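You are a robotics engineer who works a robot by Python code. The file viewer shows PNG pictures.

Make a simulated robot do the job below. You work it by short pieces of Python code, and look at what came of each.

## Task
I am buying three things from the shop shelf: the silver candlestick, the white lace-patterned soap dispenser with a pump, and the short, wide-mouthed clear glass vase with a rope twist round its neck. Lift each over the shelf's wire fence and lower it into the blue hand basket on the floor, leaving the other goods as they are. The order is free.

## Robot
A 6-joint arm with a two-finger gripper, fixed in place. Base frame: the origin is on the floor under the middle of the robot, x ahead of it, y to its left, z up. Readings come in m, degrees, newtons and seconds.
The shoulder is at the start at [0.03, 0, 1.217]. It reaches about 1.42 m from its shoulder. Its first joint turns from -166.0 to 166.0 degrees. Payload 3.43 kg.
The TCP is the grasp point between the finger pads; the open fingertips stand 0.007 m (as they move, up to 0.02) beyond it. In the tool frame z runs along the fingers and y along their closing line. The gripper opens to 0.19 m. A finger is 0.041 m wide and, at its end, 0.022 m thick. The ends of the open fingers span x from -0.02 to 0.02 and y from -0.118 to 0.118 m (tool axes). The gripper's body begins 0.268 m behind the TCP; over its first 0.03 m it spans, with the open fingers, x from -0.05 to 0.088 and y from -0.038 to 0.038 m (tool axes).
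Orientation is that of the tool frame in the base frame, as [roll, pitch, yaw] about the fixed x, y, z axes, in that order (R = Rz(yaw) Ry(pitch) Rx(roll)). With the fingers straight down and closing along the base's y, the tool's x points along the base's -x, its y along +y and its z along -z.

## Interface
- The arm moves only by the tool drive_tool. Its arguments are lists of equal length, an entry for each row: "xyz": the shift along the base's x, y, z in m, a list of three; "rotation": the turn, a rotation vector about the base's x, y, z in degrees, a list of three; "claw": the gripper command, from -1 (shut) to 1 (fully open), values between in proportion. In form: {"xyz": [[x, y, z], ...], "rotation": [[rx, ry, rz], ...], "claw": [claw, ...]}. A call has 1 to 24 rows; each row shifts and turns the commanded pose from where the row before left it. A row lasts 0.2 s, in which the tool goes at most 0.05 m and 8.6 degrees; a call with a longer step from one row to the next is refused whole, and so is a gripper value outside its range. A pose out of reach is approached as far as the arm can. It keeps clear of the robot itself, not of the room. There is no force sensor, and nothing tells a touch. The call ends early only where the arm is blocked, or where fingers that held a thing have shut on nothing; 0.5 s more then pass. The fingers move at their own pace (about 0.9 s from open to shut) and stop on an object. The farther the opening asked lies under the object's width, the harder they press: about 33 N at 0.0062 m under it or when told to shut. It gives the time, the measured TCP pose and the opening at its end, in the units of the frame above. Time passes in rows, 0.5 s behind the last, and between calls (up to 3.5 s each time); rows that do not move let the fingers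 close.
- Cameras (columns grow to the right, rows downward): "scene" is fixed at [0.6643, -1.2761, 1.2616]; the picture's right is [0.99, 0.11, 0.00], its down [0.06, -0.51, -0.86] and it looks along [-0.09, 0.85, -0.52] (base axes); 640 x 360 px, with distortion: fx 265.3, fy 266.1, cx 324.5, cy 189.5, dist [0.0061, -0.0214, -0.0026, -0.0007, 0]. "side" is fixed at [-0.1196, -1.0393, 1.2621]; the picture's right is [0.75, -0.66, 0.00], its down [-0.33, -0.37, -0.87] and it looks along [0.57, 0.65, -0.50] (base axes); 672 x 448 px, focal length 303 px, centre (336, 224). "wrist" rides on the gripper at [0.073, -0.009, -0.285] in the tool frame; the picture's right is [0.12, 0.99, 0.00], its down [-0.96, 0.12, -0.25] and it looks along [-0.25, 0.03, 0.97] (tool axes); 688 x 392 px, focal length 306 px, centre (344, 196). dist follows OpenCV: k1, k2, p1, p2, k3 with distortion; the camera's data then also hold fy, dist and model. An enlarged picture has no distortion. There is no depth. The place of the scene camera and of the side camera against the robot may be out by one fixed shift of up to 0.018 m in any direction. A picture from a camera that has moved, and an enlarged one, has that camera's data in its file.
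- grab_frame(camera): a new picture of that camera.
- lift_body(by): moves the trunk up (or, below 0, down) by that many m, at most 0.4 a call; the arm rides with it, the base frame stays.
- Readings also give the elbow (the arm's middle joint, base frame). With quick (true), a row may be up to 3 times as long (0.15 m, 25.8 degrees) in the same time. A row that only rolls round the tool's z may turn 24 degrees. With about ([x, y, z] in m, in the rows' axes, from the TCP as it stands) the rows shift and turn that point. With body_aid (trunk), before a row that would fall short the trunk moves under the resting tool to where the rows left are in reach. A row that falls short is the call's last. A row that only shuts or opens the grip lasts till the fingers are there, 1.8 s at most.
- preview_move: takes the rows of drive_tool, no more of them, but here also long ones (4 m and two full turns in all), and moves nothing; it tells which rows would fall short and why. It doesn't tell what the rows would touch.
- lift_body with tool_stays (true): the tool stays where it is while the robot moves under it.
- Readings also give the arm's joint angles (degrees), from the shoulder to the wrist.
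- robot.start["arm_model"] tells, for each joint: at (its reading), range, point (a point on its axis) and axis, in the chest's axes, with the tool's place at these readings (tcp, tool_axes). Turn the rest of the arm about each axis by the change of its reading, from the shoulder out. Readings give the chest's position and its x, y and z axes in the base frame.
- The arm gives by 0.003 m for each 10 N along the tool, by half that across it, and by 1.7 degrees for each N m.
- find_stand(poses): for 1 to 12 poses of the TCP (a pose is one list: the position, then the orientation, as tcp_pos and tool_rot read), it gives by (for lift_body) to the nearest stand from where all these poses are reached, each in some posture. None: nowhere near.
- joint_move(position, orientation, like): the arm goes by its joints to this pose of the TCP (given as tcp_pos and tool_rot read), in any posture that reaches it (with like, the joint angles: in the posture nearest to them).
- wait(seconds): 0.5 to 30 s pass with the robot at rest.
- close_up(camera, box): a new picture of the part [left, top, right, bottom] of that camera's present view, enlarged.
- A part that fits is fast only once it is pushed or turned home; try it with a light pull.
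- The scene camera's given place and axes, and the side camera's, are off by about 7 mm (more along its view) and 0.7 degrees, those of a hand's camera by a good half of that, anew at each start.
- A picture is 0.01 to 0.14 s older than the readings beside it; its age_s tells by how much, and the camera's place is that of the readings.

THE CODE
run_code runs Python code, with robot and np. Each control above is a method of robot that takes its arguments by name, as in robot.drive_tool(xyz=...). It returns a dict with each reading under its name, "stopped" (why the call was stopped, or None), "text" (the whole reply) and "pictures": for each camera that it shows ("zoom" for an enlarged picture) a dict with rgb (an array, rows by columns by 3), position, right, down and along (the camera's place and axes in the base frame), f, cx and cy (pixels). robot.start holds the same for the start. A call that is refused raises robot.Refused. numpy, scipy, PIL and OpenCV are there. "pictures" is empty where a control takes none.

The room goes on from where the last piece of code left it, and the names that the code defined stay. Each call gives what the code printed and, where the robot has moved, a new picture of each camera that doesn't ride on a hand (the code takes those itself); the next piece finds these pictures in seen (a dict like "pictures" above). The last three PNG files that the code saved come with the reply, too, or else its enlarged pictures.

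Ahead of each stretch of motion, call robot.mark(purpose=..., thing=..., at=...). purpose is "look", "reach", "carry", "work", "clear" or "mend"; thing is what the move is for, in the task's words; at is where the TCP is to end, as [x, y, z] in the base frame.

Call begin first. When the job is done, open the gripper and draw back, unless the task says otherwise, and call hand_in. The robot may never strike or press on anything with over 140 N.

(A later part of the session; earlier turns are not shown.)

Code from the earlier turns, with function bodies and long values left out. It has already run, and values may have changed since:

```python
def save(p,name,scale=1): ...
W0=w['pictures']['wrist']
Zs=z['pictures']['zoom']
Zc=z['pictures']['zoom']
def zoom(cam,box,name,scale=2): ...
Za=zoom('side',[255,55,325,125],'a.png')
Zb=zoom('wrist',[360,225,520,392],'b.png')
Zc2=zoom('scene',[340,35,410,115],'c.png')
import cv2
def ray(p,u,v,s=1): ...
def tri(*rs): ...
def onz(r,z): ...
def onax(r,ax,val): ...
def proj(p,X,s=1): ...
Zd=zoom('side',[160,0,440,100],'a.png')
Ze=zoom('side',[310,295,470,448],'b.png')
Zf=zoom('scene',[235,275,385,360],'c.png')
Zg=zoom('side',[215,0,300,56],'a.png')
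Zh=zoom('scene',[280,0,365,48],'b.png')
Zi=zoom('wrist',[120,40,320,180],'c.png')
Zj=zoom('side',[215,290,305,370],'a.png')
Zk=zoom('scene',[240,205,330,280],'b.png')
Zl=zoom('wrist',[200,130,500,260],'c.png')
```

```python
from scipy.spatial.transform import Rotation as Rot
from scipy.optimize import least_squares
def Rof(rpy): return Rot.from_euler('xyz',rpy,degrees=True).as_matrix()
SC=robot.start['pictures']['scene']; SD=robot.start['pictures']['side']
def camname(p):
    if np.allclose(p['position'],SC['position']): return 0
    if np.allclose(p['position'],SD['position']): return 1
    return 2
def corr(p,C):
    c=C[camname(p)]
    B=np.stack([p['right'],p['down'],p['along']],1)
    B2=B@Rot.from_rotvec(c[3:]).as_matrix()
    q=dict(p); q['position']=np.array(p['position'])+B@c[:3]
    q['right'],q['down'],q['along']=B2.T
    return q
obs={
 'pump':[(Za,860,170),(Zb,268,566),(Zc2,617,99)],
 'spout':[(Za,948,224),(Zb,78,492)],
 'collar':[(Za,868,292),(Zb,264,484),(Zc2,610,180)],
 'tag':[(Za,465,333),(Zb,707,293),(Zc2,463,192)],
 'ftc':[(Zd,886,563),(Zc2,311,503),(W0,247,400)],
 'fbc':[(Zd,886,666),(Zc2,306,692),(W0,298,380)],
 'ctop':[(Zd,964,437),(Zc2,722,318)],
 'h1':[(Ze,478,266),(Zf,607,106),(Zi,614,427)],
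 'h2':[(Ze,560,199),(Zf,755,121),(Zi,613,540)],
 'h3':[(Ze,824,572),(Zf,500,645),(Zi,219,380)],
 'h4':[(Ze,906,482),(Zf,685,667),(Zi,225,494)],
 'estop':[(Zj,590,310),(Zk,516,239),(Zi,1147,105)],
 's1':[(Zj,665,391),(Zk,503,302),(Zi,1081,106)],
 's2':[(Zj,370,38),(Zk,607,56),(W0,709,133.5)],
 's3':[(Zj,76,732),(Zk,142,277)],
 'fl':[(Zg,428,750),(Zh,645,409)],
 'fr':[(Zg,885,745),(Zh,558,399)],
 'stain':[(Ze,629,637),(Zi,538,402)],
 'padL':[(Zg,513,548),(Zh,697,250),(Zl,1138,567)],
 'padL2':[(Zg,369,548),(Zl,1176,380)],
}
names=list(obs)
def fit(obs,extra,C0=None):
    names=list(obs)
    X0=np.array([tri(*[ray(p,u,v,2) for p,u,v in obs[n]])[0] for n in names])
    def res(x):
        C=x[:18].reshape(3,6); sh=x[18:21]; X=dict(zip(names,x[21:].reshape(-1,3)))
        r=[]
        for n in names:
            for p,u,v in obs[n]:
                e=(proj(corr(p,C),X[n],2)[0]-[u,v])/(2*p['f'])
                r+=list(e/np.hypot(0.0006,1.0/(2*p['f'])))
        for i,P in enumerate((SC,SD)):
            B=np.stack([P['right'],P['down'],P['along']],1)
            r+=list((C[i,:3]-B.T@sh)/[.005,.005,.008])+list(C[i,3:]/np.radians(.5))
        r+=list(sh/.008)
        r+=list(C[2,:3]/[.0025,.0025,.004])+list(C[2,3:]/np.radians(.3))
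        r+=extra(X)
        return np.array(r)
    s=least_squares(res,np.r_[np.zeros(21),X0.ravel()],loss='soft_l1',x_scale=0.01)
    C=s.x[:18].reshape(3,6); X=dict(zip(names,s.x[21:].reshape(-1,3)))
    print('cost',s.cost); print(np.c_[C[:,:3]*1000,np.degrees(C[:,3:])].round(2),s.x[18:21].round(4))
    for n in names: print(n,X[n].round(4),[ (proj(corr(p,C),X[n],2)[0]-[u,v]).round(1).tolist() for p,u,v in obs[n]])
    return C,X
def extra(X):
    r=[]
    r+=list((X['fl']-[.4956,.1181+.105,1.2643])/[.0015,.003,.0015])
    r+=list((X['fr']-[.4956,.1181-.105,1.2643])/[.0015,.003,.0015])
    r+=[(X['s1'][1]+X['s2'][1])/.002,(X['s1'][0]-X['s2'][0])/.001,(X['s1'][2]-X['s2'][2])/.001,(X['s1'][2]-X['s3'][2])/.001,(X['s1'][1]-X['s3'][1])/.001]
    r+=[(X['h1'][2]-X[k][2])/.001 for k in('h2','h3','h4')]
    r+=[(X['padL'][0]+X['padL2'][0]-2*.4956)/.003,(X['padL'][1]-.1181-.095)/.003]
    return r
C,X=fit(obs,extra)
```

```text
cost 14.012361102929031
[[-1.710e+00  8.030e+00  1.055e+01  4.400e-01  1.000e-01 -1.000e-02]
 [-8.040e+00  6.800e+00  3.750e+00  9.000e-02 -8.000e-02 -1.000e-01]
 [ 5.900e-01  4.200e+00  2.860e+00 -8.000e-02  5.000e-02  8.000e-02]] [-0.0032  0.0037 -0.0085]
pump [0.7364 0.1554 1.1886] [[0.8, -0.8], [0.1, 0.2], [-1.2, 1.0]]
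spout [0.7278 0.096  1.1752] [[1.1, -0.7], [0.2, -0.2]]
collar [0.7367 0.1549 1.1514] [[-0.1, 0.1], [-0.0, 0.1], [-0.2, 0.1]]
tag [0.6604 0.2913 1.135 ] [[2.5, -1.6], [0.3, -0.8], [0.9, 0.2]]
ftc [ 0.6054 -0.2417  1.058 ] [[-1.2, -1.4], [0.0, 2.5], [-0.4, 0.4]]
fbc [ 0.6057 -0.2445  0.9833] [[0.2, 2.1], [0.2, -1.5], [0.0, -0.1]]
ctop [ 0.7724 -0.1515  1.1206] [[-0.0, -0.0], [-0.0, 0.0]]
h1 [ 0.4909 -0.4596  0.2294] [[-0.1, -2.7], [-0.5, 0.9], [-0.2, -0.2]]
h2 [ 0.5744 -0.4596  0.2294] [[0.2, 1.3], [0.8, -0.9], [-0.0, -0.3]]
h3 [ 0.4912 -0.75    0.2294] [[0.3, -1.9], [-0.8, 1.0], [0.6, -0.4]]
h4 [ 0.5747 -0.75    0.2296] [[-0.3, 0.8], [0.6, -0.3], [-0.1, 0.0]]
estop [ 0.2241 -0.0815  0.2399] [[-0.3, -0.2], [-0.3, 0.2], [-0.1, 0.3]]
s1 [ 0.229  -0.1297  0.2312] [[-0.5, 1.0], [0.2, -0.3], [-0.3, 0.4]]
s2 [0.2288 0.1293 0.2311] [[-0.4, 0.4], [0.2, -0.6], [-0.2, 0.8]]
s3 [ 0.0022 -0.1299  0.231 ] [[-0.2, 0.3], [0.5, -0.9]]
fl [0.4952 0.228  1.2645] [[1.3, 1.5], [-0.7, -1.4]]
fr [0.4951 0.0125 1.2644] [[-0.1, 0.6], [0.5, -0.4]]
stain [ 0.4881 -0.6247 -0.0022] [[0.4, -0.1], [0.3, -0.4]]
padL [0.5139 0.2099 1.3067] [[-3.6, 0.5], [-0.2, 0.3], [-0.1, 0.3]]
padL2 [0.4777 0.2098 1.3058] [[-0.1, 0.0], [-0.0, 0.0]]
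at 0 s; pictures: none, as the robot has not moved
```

```python
def cr(p,u,v,s=2): return ray(corr(p,C),u,v,s)
def prof(p,cen,pairs,s=2):
    # silhouette points -> (z, signed radius) about vertical axis at cen
    out=[]
    for u,v in pairs:
        o,d=cr(p,u,v,s); t=((np.array(cen)-o[:2])@d[:2])/(d[:2]@d[:2]); P=o+t*d
        n=np.array([d[1],-d[0]])/np.linalg.norm(d[:2])
        out.append((round(P[2],4),round(float((P[:2]-cen)@n),4)))
    return out
print('candle base',tri(cr(Zd,956,614),cr(Zc2,688,651)))
cc=np.array([.7724,-.1515])
print('candle',prof(Zc2,cc,[(671,319),(773,319),(683,336),(758,336),(682,386),(752,386),(694,452),(724,452),(670,530),(732,530),(678,560),(718,560),(666,618),(718,618),(587,651),(790,651)]))
dc=np.array([.7365,.155])
print('disp',prof(Zc2,dc,[(503,515),(664,515),(527,280),(675,280),(536,245),(672,245),(578,225),(640,225),(578,182),(640,182),(597,100),(635,100)]))
print('disp side',prof(Za,dc,[(768,810),(1016,810),(759,440),(992,440),(763,620),(1004,620)]))
print('vase rim',tri(cr(Za,567,287),cr(Zb,675,432)))
print('vase rim l/r scene',tri(cr(Za,567,287),cr(Zc2,525,168)))
print('vase bulb',tri(cr(Za,603,690),cr(Zb,580,210)))
print('vase base',tri(cr(Za,605,770),cr(Zc2,505,468)))
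print('mug top',tri(cr(Za,324,305),cr(Zc2,466,174)))
print('grape vase top',tri(cr(Zd,708,264),cr(Zc,349,68,1)))
print('upper shelf lip near end',onax(cr(Zh,1055,112),1,0.9),onax(cr(Zh,995,112),1,0.9), 'far corner',tri(cr(Zd,143,102),cr(Zh,995,113)))
print('upper lip wrist',onax(cr(W0,700,740),0,0.585),onax(cr(W0,10,674),0,0.585))
print('lip side',onax(cr(Zg,0,293),0,0.585),onax(cr(Zg,1340,25),0,0.585),onax(cr(Zg,0,150),0,0.605))
for nm,(u,v) in dict(a=(690,352),b=(445,555),c=(872,492)).items(): print('bfloor side',onz(cr(Ze,u,v),0.003))
for u,v in [(385,430),(420,405),(930,450),(968,490),(340,600),(965,680)]: print('bfloor scene',onz(cr(Zf,u,v),0.003))
for u,v in [(436,270),(460,242),(442,610),(470,643)]: print('bfloor wrist',onz(cr(Zi,u,v),0.003))
for u,v in [(245,300),(1052,400),(680,132),(600,642)]: print('rim inner',onz(cr(Zf,u,v),0.222))
Zm=zoom('side',[272,80,306,120],'a.png')
Zn=zoom('wrist',[380,235,480,350],'b.png')
Zo=zoom('wrist',[500,220,688,392],'c.png')
```

```text
candle base (array([ 0.7733, -0.1493,  0.9821]), [0.0007, 0.0007])
candle [(np.float64(1.1197), -0.0212), (np.float64(1.1207), 0.0211), (np.float64(1.1131), -0.0155), (np.float64(1.1139), 0.0157), (np.float64(1.0933), -0.0138), (np.float64(1.0942), 0.0156), (np.float64(1.0667), -0.0059), (np.float64(1.0672), 0.0069), (np.float64(1.0339), -0.0128), (np.float64(1.035), 0.014), (np.float64(1.0213), -0.008), (np.float64(1.022), 0.0094), (np.float64(0.9959), -0.0106), (np.float64(0.997), 0.0123), (np.float64(0.98), -0.0445), (np.float64(0.9845), 0.0455)]
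disp [(np.float64(0.9812), -0.0441), (np.float64(0.9839), 0.0454), (np.float64(1.1026), -0.0396), (np.float64(1.104), 0.039), (np.float64(1.1198), -0.0361), (np.float64(1.1209), 0.0357), (np.float64(1.1297), -0.0146), (np.float64(1.1302), 0.018), (np.float64(1.1502), -0.0163), (np.float64(1.1506), 0.016), (np.float64(1.1885), -0.0098), (np.float64(1.1887), 0.0098)]
disp side [(np.float64(0.983), -0.044), (np.float64(0.9815), 0.0454), (np.float64(1.1056), -0.0395), (np.float64(1.1049), 0.0409), (np.float64(1.0473), -0.0418), (np.float64(1.0462), 0.0431)]
vase rim (array([0.7018, 0.2859, 1.1484]), [0.0021, 0.0021])
vase rim l/r scene (array([0.6945, 0.2779, 1.1485]), [0.0002, 0.0002])
vase bulb (array([0.6987, 0.2845, 1.0112]), [0.0014, 0.0014])
vase base (array([0.6943, 0.2779, 0.985 ]), [0.0006, 0.0006])
mug top (array([0.6609, 0.3932, 1.1377]), [0.0001, 0.0001])
grape vase top (array([0.826 , 0.2528, 1.2365]), [0.0003, 0.0003])
upper shelf lip near end [0.6072 0.9    1.3853] [0.5801 0.9    1.3855] far corner (array([0.5773, 0.9762, 1.3911]), [0.0012, 0.0012])
upper lip wrist [0.585  0.1318 1.3904] [ 0.585  -0.0848  1.3908]
lip side [0.585  0.6536 1.3866] [ 0.585  -0.0424  1.3927] [0.605  0.6837 1.4253]
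bfloor side [ 0.6953 -0.5073  0.003 ]
bfloor side [ 0.4293 -0.4993  0.003 ]
bfloor side [ 0.7041 -0.6748  0.003 ]
bfloor scene [ 0.3609 -0.5206  0.003 ]
bfloor scene [ 0.3777 -0.5031  0.003 ]
bfloor scene [ 0.6812 -0.4988  0.003 ]
bfloor scene [ 0.7039 -0.5205  0.003 ]
bfloor scene [ 0.3608 -0.6195  0.003 ]
bfloor scene [ 0.705 -0.625  0.003]
bfloor wrist [ 0.3887 -0.7086  0.003 ]
bfloor wrist [ 0.3635 -0.6879  0.003 ]
bfloor wrist [ 0.6796 -0.7086  0.003 ]
bfloor wrist [ 0.7064 -0.6841  0.003 ]
rim inner [ 0.3248 -0.5917  0.222 ]
rim inner [ 0.7366 -0.6026  0.222 ]
rim inner [ 0.5329 -0.466   0.222 ]
rim inner [ 0.5345 -0.7397  0.222 ]
at 0 s; pictures: a.png, b.png, c.png
```

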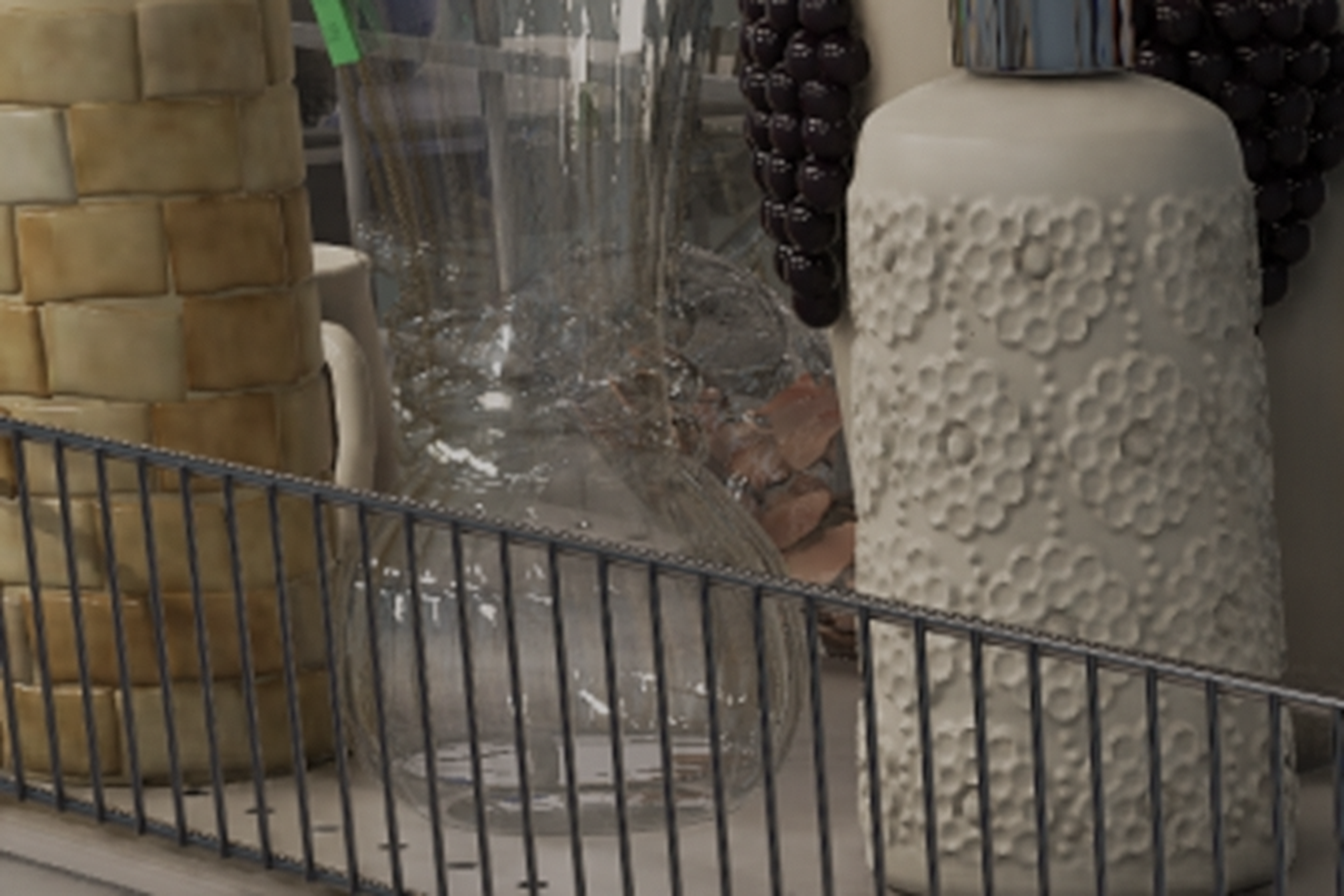

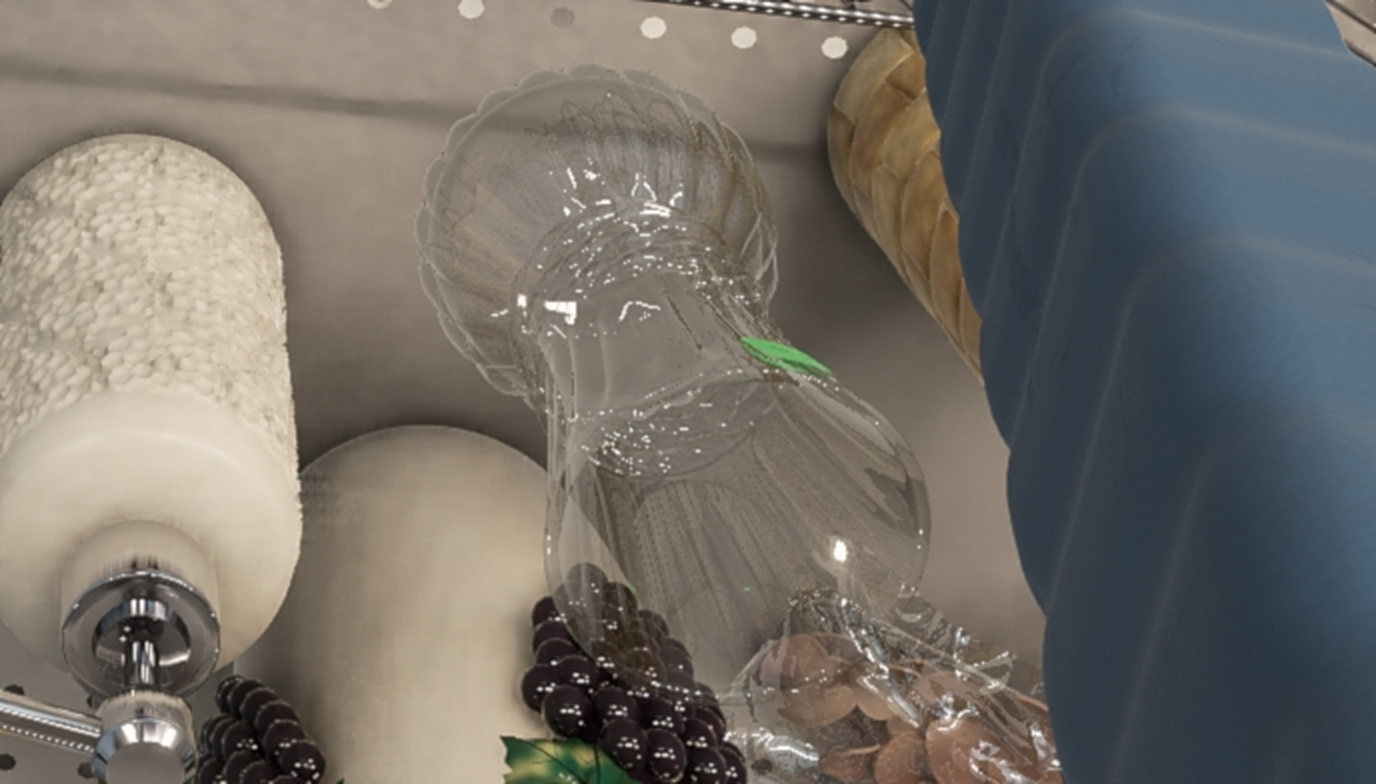

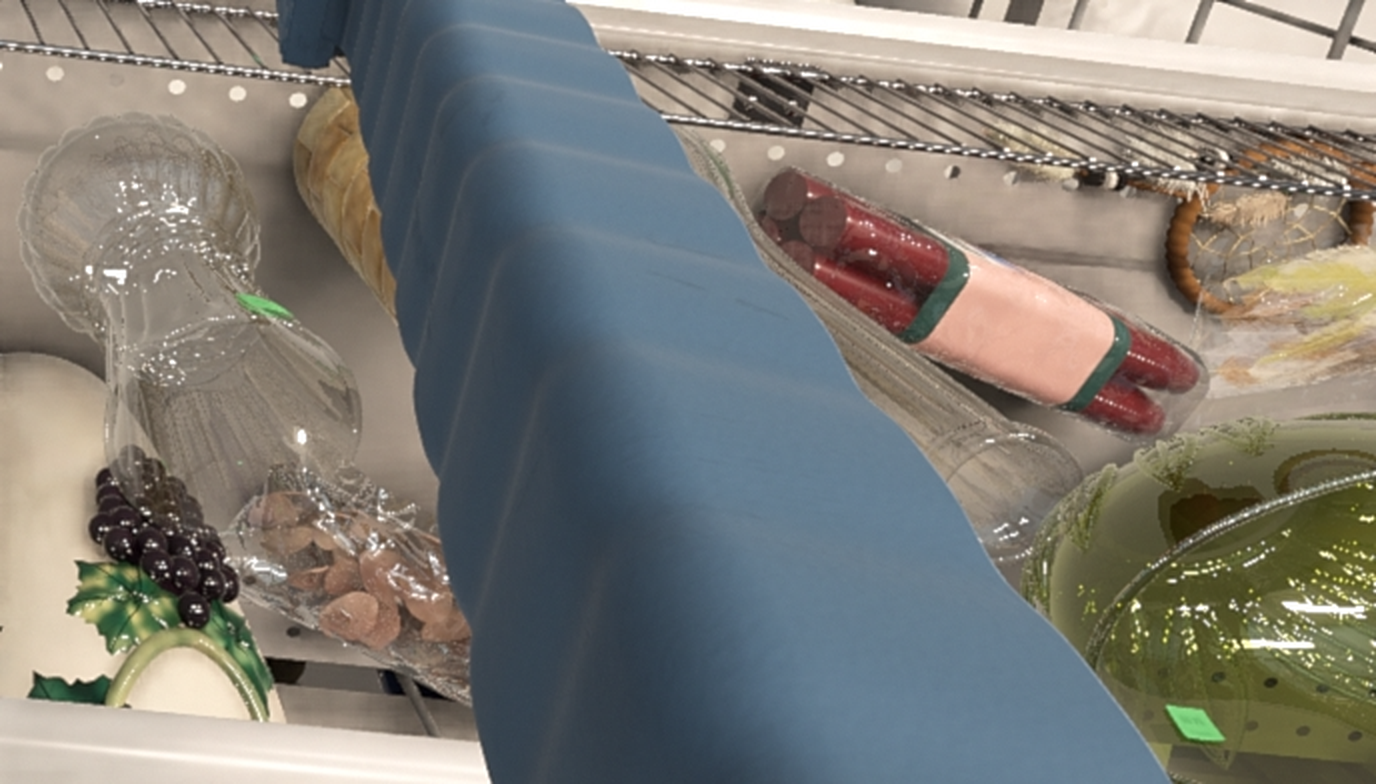

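```python
AM=robot.start['arm_model']
def fk(q,cz):
    T=np.eye(4); pts=[]
    for i in range(7):
        a=np.array(AM['axis'][i]); p=np.array(AM['point'][i])
        pts.append(T[:3,:3]@p+T[:3,3])
        if np.linalg.norm(a)<.5: continue
        R=Rot.from_rotvec(a/np.linalg.norm(a)*np.radians(q[i]-AM['at'][i])).as_matrix()
        M=np.eye(4);M[:3,:3]=R;M[:3,3]=p-R@p;T=T@M
    off=np.array([0,0,cz])
    return T[:3,:3]@np.array(AM['tcp'])+T[:3,3]+off, T[:3,:3]@np.array(AM['tool_axes']).T, np.array(pts)+off
def ik(p,R,cz,q0):
    idx=[0,1,3,4,5,6]
    def f(x):
        q=np.zeros(7);q[idx]=x;P,Q,_=fk(q,cz)
        return np.r_[P-p,0.3*Rot.from_matrix(Q@R.T).as_rotvec()]
    s=least_squares(f,np.array(q0,float)[idx],method='lm');q=np.zeros(7);q[idx]=s.x
    return q,np.linalg.norm(s.fun)
def ori(th,hd=0):
    return Rot.from_euler('z',hd,degrees=True).as_matrix()@Rot.from_euler('y',-(90-th),degrees=True).as_matrix()@np.diag([-1.,1,-1])
def rpy(R): return Rot.from_matrix(R).as_euler('xyz',degrees=True).round(2).tolist()
poses=[([.62,-.15,1.21],40,0),([.773,-.151,1.10],40,0),([.52,-.17,1.21],40,0),([.50,-.45,1.1],40,0),([.56,-.58,.8],40,0),([.64,-.57,.42],40,0),([.648,-.558,.127],40,0),
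([.7365,.155,1.10],46,0),([.52,.13,1.21],46,0),([.50,0,1.21],46,0),([.575,-.638,.127],46,0),([.699,.283,1.085],50,20),([.52,.2,1.2],50,20),([.485,-.57,.11],50,0)]
for cz in (1.10,1.04):
    print(cz)
    q=np.array(AM['at'])
    for p,th,hd in poses:
        q,e=ik(np.array(p),ori(th,hd),cz,q if p[1]<-.1 else AM['at']); print(p,th,hd,q.round(0),round(e,4),fk(q,cz)[2][3].round(2))
print(robot.find_stand(poses=[list(p)+rpy(ori(th,hd)) for p,th,hd in poses[1:3]+poses[4:]])['text'])
```

```text
1.1
[0.62, -0.15, 1.21] 40 0 [ 29. -12.   0. 134.  63.  24. -81.] 0.0 [-0.04  0.04  1.67]
[0.773, -0.151, 1.1] 40 0 [  20.    9.    0.  129.  113.   16. -127.] 0.0 [ 0.15 -0.04  1.66]
[0.52, -0.17, 1.21] 40 0 [ 45. -20.   0. 140.  62.  37. -89.] 0.0 [-0.08  0.11  1.65]
[0.5, -0.45, 1.1] 40 0 [  71.   11.    0.  127.   71.   50. -123.] 0.0 [ 0.08 -0.14  1.65]
[0.56, -0.58, 0.8] 40 0 [  70.   46.    0.  116.   94.   46. -157.] 0.0 [ 0.18 -0.42  1.46]
[0.64, -0.57, 0.42] 40 0 [  63.   84.    0.   93.  115.   49. -176.] 0.0 [ 0.29 -0.51  1.11]
[0.648, -0.558, 0.127] 40 0 [  62.  117.    0.   49.  106.   45. -162.] 0.0 [ 0.26 -0.43  0.8 ]
[0.7365, 0.155, 1.1] 46 0 [-20.   6.   0. 128. -74.  15.  89.] 0.0 [0.13 0.04 1.66]
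[0.52, 0.13, 1.21] 46 0 [-33. -22.   0. 136. -43.  34.  62.] 0.0 [-0.11 -0.09  1.65]
[0.5, 0, 1.21] 46 0 [ -0. -29.   0. 140.  -0.  25.   0.] 0.0 [-0.21 -0.    1.62]
[0.575, -0.638, 0.127] 46 0 [ 68. 116.   0.  43. -91. -40.  31.] 0.0 [ 0.21 -0.46  0.81]
[0.699, 0.283, 1.085] 50 20 [-25.   7.   0. 126. -22.   8.  25.] 0.0 [0.13 0.05 1.66]
[0.52, 0.2, 1.2] 50 20 [-24. -19.   0. 134.  -6.  26.   9.] 0.0 [-0.1  -0.06  1.65]
[0.485, -0.57, 0.11] 50 0 [ 72. 111.   0.  63. -78. -39.   8.] 0.0 [ 0.19 -0.49  0.85]
1.04
[0.62, -0.15, 1.21] 40 0 [ 29. -15.   0. 128.  48.  30. -64.] 0.0 [-0.06  0.05  1.6 ]
[0.773, -0.151, 1.1] 40 0 [ 20.   5.   0. 125.  82.  15. -95.] 0.0 [ 0.12 -0.03  1.61]
[0.52, -0.17, 1.21] 40 0 [ 45. -22.   0. 133.  53.  43. -76.] 0.0 [-0.1   0.12  1.59]
[0.5, -0.45, 1.1] 40 0 [  71.    7.    0.  122.   65.   53. -114.] 0.0 [ 0.07 -0.11  1.6 ]
[0.56, -0.58, 0.8] 40 0 [  70.   41.    0.  116.   89.   46. -149.] 0.0 [ 0.17 -0.38  1.44]
[0.64, -0.57, 0.42] 40 0 [  63.   78.    0.   98.  114.   48. -175.] 0.0 [ 0.29 -0.5   1.11]
[0.648, -0.558, 0.127] 40 0 [  62.  109.    0.   62.  111.   46. -169.] 0.0 [ 0.28 -0.46  0.81]
[0.7365, 0.155, 1.1] 46 0 [-20.   2.   0. 123. -48.  19.  62.] 0.0 [0.09 0.02 1.61]
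[0.52, 0.13, 1.21] 46 0 [-33. -23.   0. 129. -35.  41.  53.] 0.0 [-0.13 -0.1   1.58]
[0.5, 0, 1.21] 46 0 [ -0. -30.   0. 133.  -0.  34.   0.] 0.0 [-0.22 -0.    1.56]
[0.575, -0.638, 0.127] 46 0 [ 68. 107.   0.  57. -85. -40.  22.] 0.0 [ 0.23 -0.49  0.83]
[0.699, 0.283, 1.085] 50 20 [-25.   4.   0. 121. -11.  16.  14.] 0.0 [0.1  0.03 1.61]
[0.52, 0.2, 1.2] 50 20 [-24. -21.   0. 127.  -5.  35.   7.] 0.0 [-0.12 -0.07  1.59]
[0.485, -0.57, 0.11] 50 0 [ 72. 104.   0.  74. -74. -39.   3.] 0.0 [ 0.2  -0.51  0.86]
by: None
at 0 s; pictures: scene, side
```

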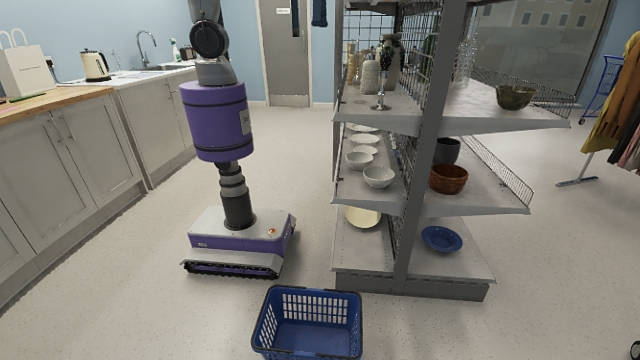

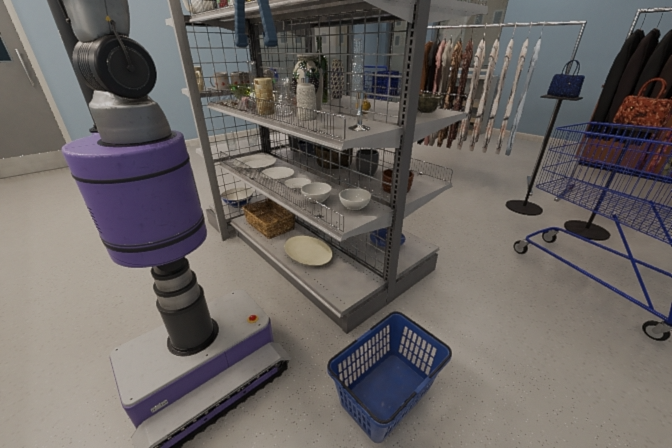

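```python
for p,th,hd in poses+[([.648,-.558,.127],40,-30),([.648,-.64,.127],40,-20),([.648,-.605,.127],40,0),([.648,-.558,.127],45,0),([.56,-.56,.127],46,0),([.56,-.6,.127],46,-30),([.50,-.64,.11],50,-40),([.50,-.64,.11],50,0)]:
    print(p,th,hd,rpy(ori(th,hd)),robot.find_stand(poses=[list(p)+rpy(ori(th,hd))])['text'])
```

```text
[0.62, -0.15, 1.21] 40 0 [180.0, 50.0, 180.0] by: 0.0
[0.773, -0.151, 1.1] 40 0 [180.0, 50.0, 180.0] by: 0.0
[0.52, -0.17, 1.21] 40 0 [180.0, 50.0, 180.0] by: None
[0.5, -0.45, 1.1] 40 0 [180.0, 50.0, 180.0] by: 0.0
[0.56, -0.58, 0.8] 40 0 [180.0, 50.0, 180.0] by: 0.0
[0.64, -0.57, 0.42] 40 0 [180.0, 50.0, 180.0] by: -0.1
[0.648, -0.558, 0.127] 40 0 [180.0, 50.0, 180.0] by: None
[0.7365, 0.155, 1.1] 46 0 [180.0, 44.0, 180.0] by: 0.0
[0.52, 0.13, 1.21] 46 0 [180.0, 44.0, 180.0] by: -0.1
[0.5, 0, 1.21] 46 0 [180.0, 44.0, 180.0] by: -0.1
[0.575, -0.638, 0.127] 46 0 [180.0, 44.0, 180.0] by: None
[0.699, 0.283, 1.085] 50 20 [-180.0, 40.0, -160.0] by: 0.0
[0.52, 0.2, 1.2] 50 20 [-180.0, 40.0, -160.0] by: 0.0
[0.485, -0.57, 0.11] 50 0 [180.0, 40.0, 180.0] by: -0.1
[0.648, -0.558, 0.127] 40 -30 [180.0, 50.0, 150.0] by: -0.1
[0.648, -0.64, 0.127] 40 -20 [180.0, 50.0, 160.0] by: None
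[0.648, -0.605, 0.127] 40 0 [180.0, 50.0, 180.0] by: None
[0.648, -0.558, 0.127] 45 0 [180.0, 45.0, 180.0] by: -0.1
[0.56, -0.56, 0.127] 46 0 [180.0, 44.0, 180.0] by: -0.1
[0.56, -0.6, 0.127] 46 -30 [180.0, 44.0, 150.0] by: -0.1
[0.5, -0.64, 0.11] 50 -40 [180.0, 40.0, 140.0] by: -0.1
[0.5, -0.64, 0.11] 50 0 [180.0, 40.0, 180.0] by: None
at 0 s; pictures: scene, side
```

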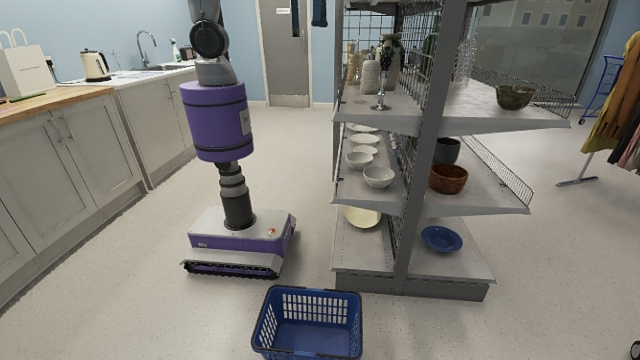

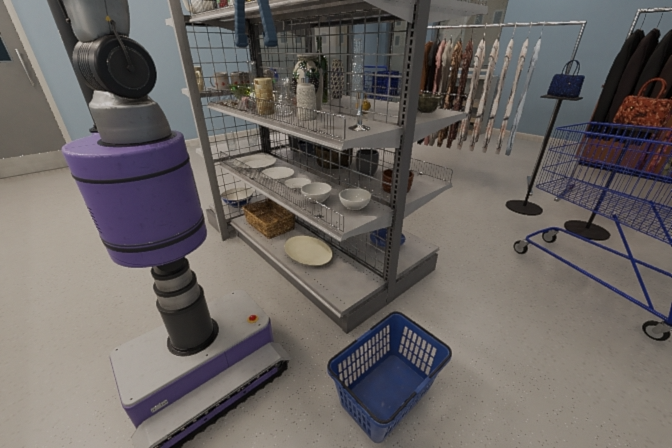

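```python
cz=1.03
for th in (40,46,50):
  for hd in (0,6,12):
    q=np.array([63,78,0,98,114,48,-170.]);o=[]
    for z in (.6,.45,.3,.11):
        P={40:[.648,-.558,z],46:[.575,-.638,z],50:[.49,-.57,z]}[th]
        q,e=ik(np.array(P),ori(th,hd),cz,q);o.append(q[[1,3,4,6]].round(0).tolist())
    print(th,hd,o)
Zp=zoom('scene',[365,62,400,112],'a.png')
Zq=zoom('side',[345,85,375,135],'b.png')
Zr=zoom('side',[40,0,240,200],'c.png')
```

```text
40 0 [[60.0, 110.0, 110.0, -168.0], [74.0, 102.0, 115.0, -176.0], [89.0, 88.0, 116.0, -177.0], [110.0, 61.0, 111.0, -169.0]]
40 6 [[60.0, 106.0, 99.0, -162.0], [75.0, 97.0, 105.0, -170.0], [90.0, 84.0, 106.0, -172.0], [111.0, 54.0, 99.0, -162.0]]
40 12 [[62.0, 101.0, 89.0, -157.0], [76.0, 92.0, 94.0, -165.0], [91.0, 78.0, 95.0, -166.0], [113.0, 47.0, 87.0, -153.0]]
46 0 [[58.0, 103.0, 92.0, -153.0], [72.0, 96.0, 100.0, -163.0], [87.0, 83.0, 102.0, -166.0], [108.0, 56.0, 95.0, -157.0]]
46 6 [[60.0, 98.0, 82.0, -148.0], [73.0, 91.0, 89.0, -158.0], [88.0, 78.0, 91.0, -160.0], [110.0, 49.0, 82.0, -149.0]]
46 12 [[61.0, 93.0, 73.0, -144.0], [75.0, 86.0, 79.0, -152.0], [89.0, 73.0, 80.0, -154.0], [113.0, 40.0, 71.0, -141.0]]
50 0 [[54.0, 117.0, 97.0, -165.0], [69.0, 110.0, 107.0, -178.0], [84.0, 98.0, 111.0, -183.0], [103.0, 75.0, 107.0, -177.0]]
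50 6 [[54.0, 113.0, 86.0, -160.0], [69.0, 106.0, 96.0, -173.0], [84.0, 94.0, 100.0, -177.0], [104.0, 71.0, 95.0, -171.0]]
50 12 [[55.0, 109.0, 77.0, -155.0], [70.0, 102.0, 86.0, -167.0], [84.0, 90.0, 89.0, -172.0], [105.0, 66.0, 84.0, -165.0]]
at 0 s; pictures: a.png, b.png, c.png
```

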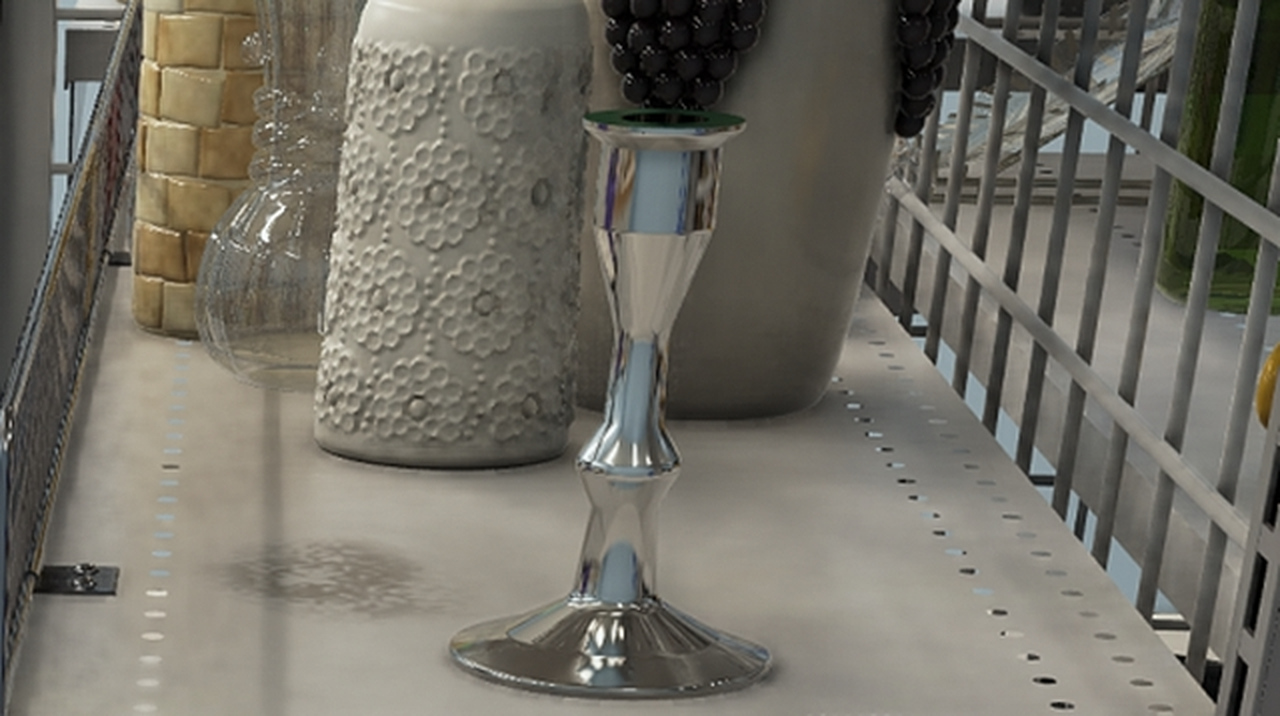

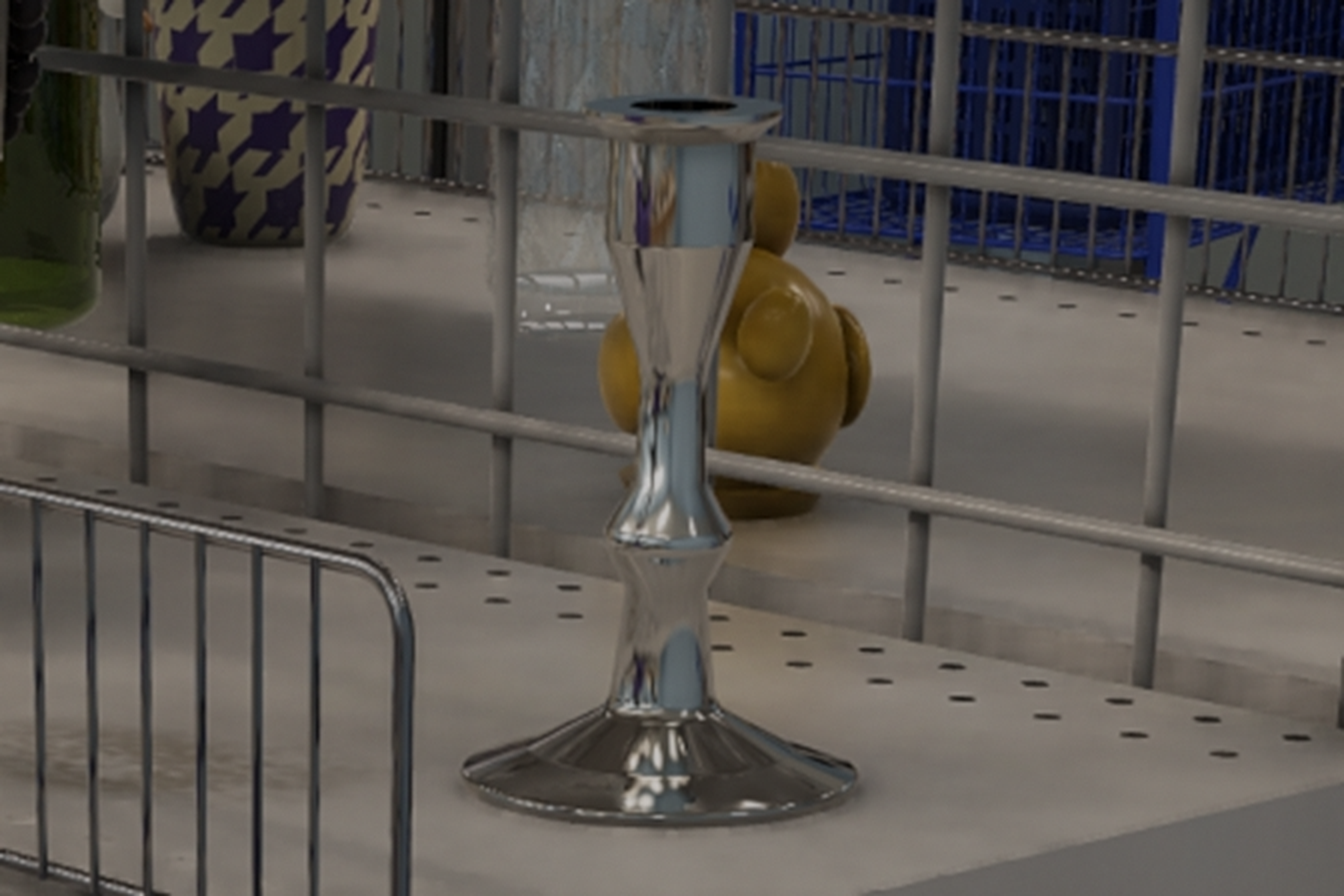

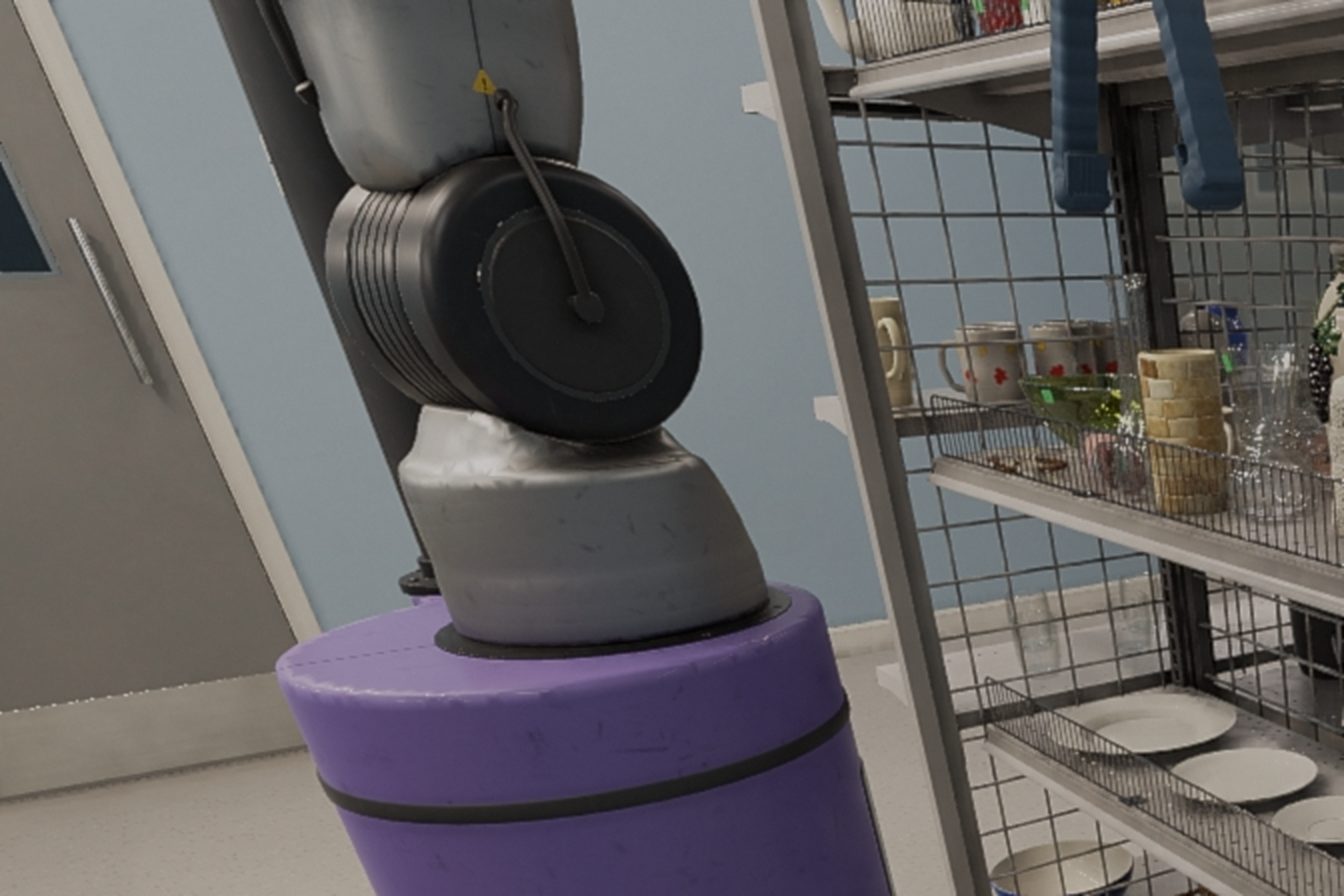

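```python
print(tri(cr(Zp,665,120),cr(Zq,682,104)),tri(cr(Zp,628,465),cr(Zq,668,537)),tri(cr(Zp,610,655),cr(Zq,661,773)))
print(prof(Zq,cc,[(584,108),(781,108),(610,138),(755,138),(607,240),(753,240),(642,378),(704,378)]))
print('shelf z', onax(cr(Zp,603,699),1,-.1505-.045), onax(cr(Zp,440,467),1,.155-.043))
robot.mark(purpose='reach',thing='silver candlestick',at=[.7725,-.151,1.086])
S=robot.lift_body(by=-0.185,tool_stays=True)
print(S['text'])
```

```text
(array([ 0.7728, -0.1496,  1.1208]), [0.0004, 0.0004]) (array([ 0.7726, -0.1505,  1.0331]), [0.0001, 0.0001]) (array([ 0.7733, -0.1505,  0.9818]), [0.0003, 0.0003])
[(np.float64(1.1204), -0.0219), (np.float64(1.1208), 0.0199), (np.float64(1.1146), -0.0162), (np.float64(1.1148), 0.0147), (np.float64(1.0943), -0.0161), (np.float64(1.0946), 0.0152), (np.float64(1.0663), -0.0075), (np.float64(1.0665), 0.0059)]
shelf z [ 0.7682 -0.1955  0.9804] [0.7353 0.112  0.9803]
time: 3.2
tcp_pos: [0.4955, 0.1176, 1.2714]
tool_rot: [-179.9, 0.1, 180.0]
opening: 0.1902
joint angles: [-14.2, 1.2, 0.0, 83.7, 0.0, 95.1, 14.2]
elbow: [0.0867, 0.0127, 1.606]
trunk travel left (down, up): [-0.009, 0.431]
chest position: [0.0009, -0.0001, 1.0339]
chest axes: [[1.0, -0.0002, -0.0004], [0.0002, 1.0, 0.0], [0.0004, 0.0, 1.0]]
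at 3 s; pictures: scene, side
```

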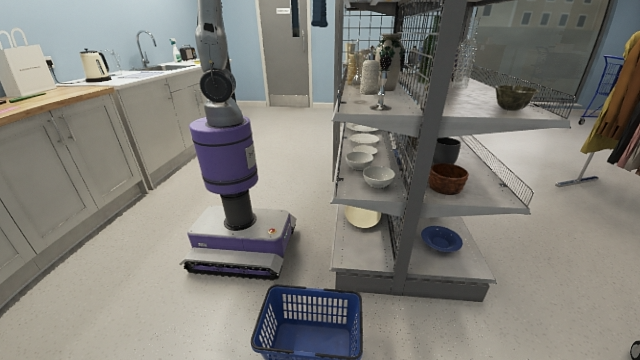

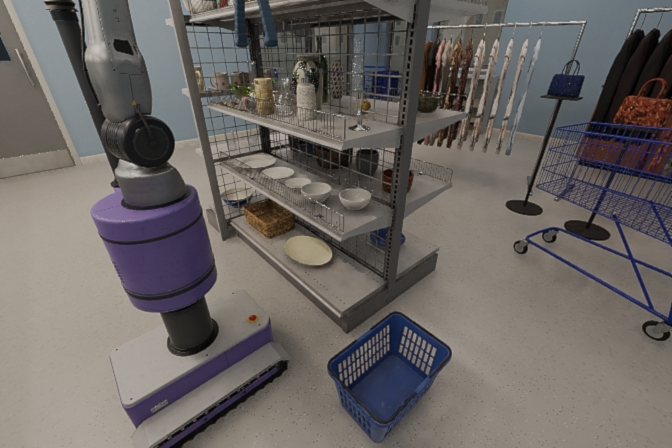

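```python
from scipy.ndimage import gaussian_filter1d
cz=1.034
def state_of(S):
    R=Rof(S['tool_rot']); y=R[:,1]; hd=np.degrees(np.arctan2(-y[0],y[1]))
    z=R[:,2]; h=np.array([np.cos(np.radians(hd)),np.sin(np.radians(hd)),0])
    return np.r_[S['tcp_pos'],np.degrees(np.arctan2(-z[2],z@h)),hd]
def claw_of(op): return float(np.clip(op/0.19*2-1,-1,1))
def rows_from(pts,S):
    p=np.array(S['tcp_pos']);R=Rof(S['tool_rot']);xyz=[];rot=[];cl=[]
    for w in pts:
        R2=ori(w[3],w[4]); xyz.append((np.array(w[:3])-p).tolist()); rot.append(np.degrees(Rot.from_matrix(R2@R.T).as_rotvec()).tolist()); cl.append(claw_of(w[5]))
        p=np.array(w[:3]);R=R2
    return dict(xyz=xyz,rotation=rot,claw=cl)
def smooth(start,wps,vmax=.045,wmax=7,blend=.03,ramp=2,ramp_end=None):
    W=np.array([start]+list(wps),float)
    L=np.r_[0,np.cumsum([max(np.linalg.norm(d[:3]),np.hypot(d[3],d[4])*vmax/wmax,1e-4) for d in np.diff(W,axis=0)])]
    n=max(int(L[-1]/.001),10); s=np.linspace(0,L[-1],n)
    D=np.stack([np.interp(s,L,W[:,i]) for i in range(6)],1)
    k=min(n-1,int(4*blend/.001)+1)
    E=np.r_[2*D[0]-D[k:0:-1],D,2*D[-1]-D[-2:-k-2:-1]]
    D=gaussian_filter1d(E,max(blend/.001,.01),axis=0,mode='nearest')[k:k+n]; D[0]=W[0];D[-1]=W[-1]
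    dd=np.diff(D,axis=0); L=np.r_[0,np.cumsum(np.maximum(np.linalg.norm(dd[:,:3],axis=1),np.hypot(dd[:,3],dd[:,4])*vmax/wmax)+1e-9)]
    re=ramp if ramp_end is None else ramp_end
    N=1
    while True:
        v=np.array([min(1,(i+1)/(ramp+1),(N-i)/(re+1)) for i in range(N)])
        if v.sum()*vmax>=L[-1]: break
        N+=1
    t=np.cumsum(v)/v.sum()*L[-1]
    return np.stack([np.interp(t,L,D[:,i]) for i in range(6)],1)
def jtrace(pts,q,show=True):
    q=np.array(q,float);Q=[]
    for w in pts:
        q,e=ik(np.array(w[:3]),ori(w[3],w[4]),cz,q);Q.append(q)
        if show: print(np.round(w,3).tolist(),q[[0,1,3,4,5,6]].round(0),'' if e<1e-3 else 'ERR %.3f'%e)
    return np.array(Q)
np.set_printoptions(suppress=True,linewidth=160)
plan=[[.52,-.08,1.23,50,0,.1],[.68,-.1505,1.15,40,0,.08],[.7725,-.1505,1.086,40,0,.08],[.76,-.1505,1.13,40,0,.08],[.68,-.1505,1.21,40,0,.08],[.52,-.2,1.21,40,0,.08],[.5,-.4,1.15,40,5,.08],[.6,-.6,.8,40,10,.08],[.63,-.6,.45,40,10,.08],[.645,-.57,.3,40,10,.08],[.648,-.558,.11,40,10,.08]]
print(robot.preview_move(**rows_from(plan,S))['text'])
plan2=plan[:5]+[[.52,-.2,1.21,40,-20,.08],[.5,-.4,1.15,40,-40.4,.08],[.55,-.52,1.0,40,-45,.08],[.6,-.57,.7,40,-45,.08],[.63,-.58,.45,40,-5,.08],[.645,-.57,.3,40,0,.08],[.648,-.558,.11,40,0,.08]]
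print(robot.preview_move(**rows_from(plan2,S))['text'])
```

```text
would fall short: row 2, 3, 6, 7, 8, 9, 10 (row 2: the arm would meet the robot's body; short by 0.121 m and 6.0 degrees; another posture of the arm reaches the last pose; with body_aid the robot looks for a place from which the rows are in reach)
would fall short: row 2, 3, 6, 7, 8, 9, 10, 11, 12 (row 2: the arm would meet the robot's body; short by 0.121 m and 6.0 degrees; another posture of the arm reaches the last pose; with body_aid the robot looks for a place from which the rows are in reach)
at 3 s; pictures: scene, side
```

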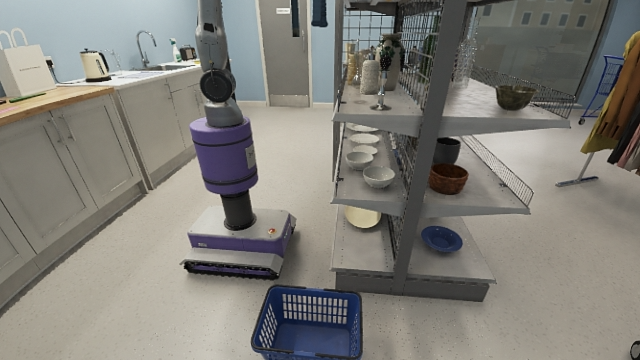

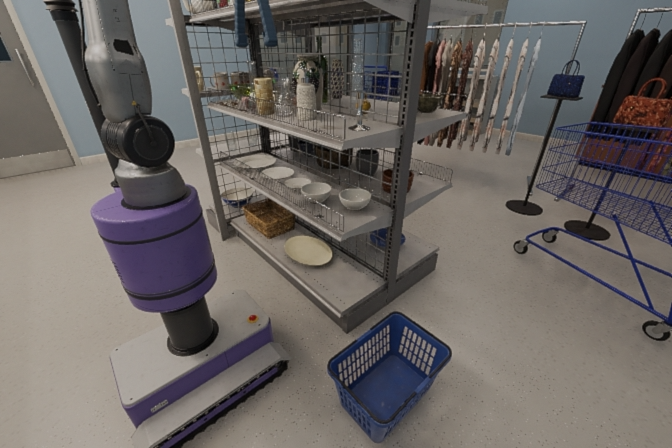

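```python
Zs2=zoom('side',[20,0,220,220],'a.png',1)
Zs3=zoom('scene',[170,0,270,140],'b.png',1)
q0=np.array(S['joint angles'])
def rows_q(Qs,S):
    p,R,_=fk(S['joint angles'],cz);xyz=[];rot=[]
    for q in Qs:
        P,R2,_=fk(q,cz);xyz.append((P-p).tolist());rot.append(np.degrees(Rot.from_matrix(R2@R.T).as_rotvec()).tolist());p,R=P,R2
    return dict(xyz=xyz,rotation=rot,claw=[0]*len(xyz))
import re
for j1 in (-30,-10,0,10,20,30,40,50,60,70,80):
    j2s=[20,20]+list(range(16,-40,-4))
    Qs=[[j1 if i else j1/2,j2,0,105-j2*.5,0,50,0] for i,j2 in enumerate(j2s)]
    t=robot.preview_move(**rows_q(Qs,S))['text']
    m=re.search(r'row (\d+)',t)
    print(j1, j2s[int(m.group(1))-1] if m else None, t[t.find('('):][:70])
```

```text
-30 4 (row 6: the arm would meet the robot's body; short by 0.027 m and 1.0 
-10 None h
0 None h
10 None h
20 None h
30 -12 (row 10: the arm would meet the robot's body; short by 0.026 m and 2.0
40 -8 (row 9: the arm would meet the robot's body; short by 0.007 m and 0.0 
50 -8 (row 9: the arm would meet the robot's body; short by 0.014 m and 1.0 
60 -8 (row 9: the arm would meet the robot's body; short by 0.014 m and 1.0 
70 -8 (row 9: the arm would meet the robot's body; short by 0.016 m and 1.0 
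80 -8 (row 9: the arm would meet the robot's body; short by 0.017 m and 1.0
at 3 s; pictures: scene, side, a.png, b.png
```

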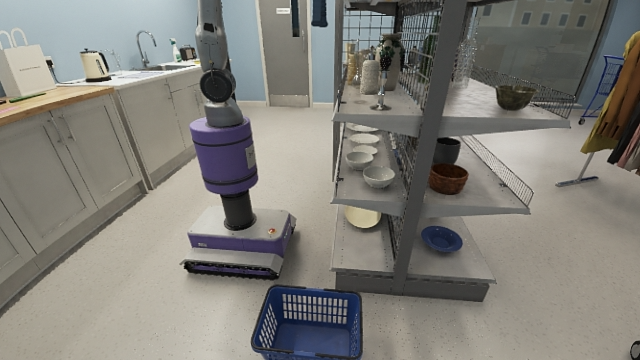

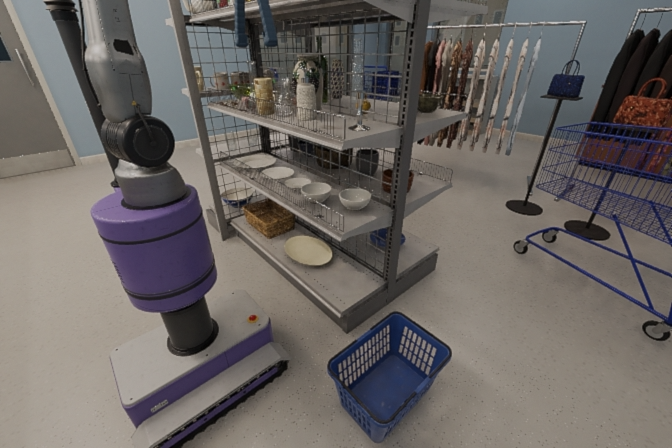

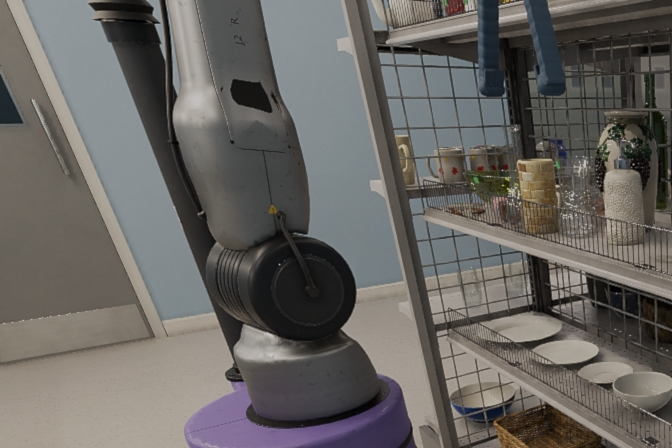

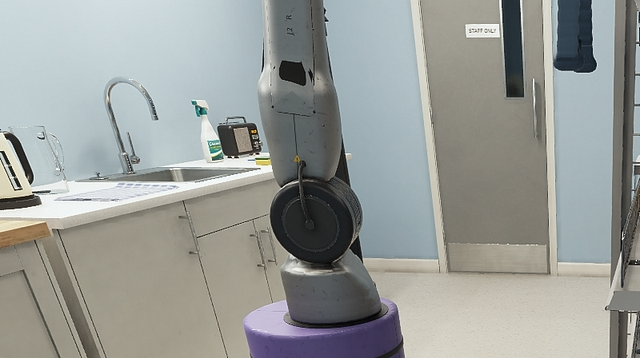

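```python
for j4 in (105,125):
  for j2 in (8,4,0,-4,-8,-12,-16,-20,-25,-30):
    o=[]
    for sg,j1s in ((-1,[0,0]+list(range(-10,-46,-2))),(1,[0,0]+list(range(14,50,2)))):
        Qs=[[j1,j2 if i else 0,0,j4,0,50,0] for i,j1 in enumerate(j1s)]
        t=robot.preview_move(**rows_q(Qs,S))['text']
        m=re.search(r'row (\d+)',t)
        o.append(j1s[int(m.group(1))-1] if m else None)
    print(j4,j2,o)
```

```text
105 8 [-34, None]
105 4 [-28, None]
105 0 [-42, None]
105 -4 [None, None]
105 -8 [None, 34]
105 -12 [None, 26]
105 -16 [None, 24]
105 -20 [None, 24]
105 -25 [None, 32]
105 -30 [None, 46]
125 8 [-34, None]
125 4 [-28, None]
125 0 [-44, None]
125 -4 [None, None]
125 -8 [None, 34]
125 -12 [None, 26]
125 -16 [None, 24]
125 -20 [None, 24]
125 -25 [None, 32]
125 -30 [None, 38]
at 3 s; pictures: scene, side
```

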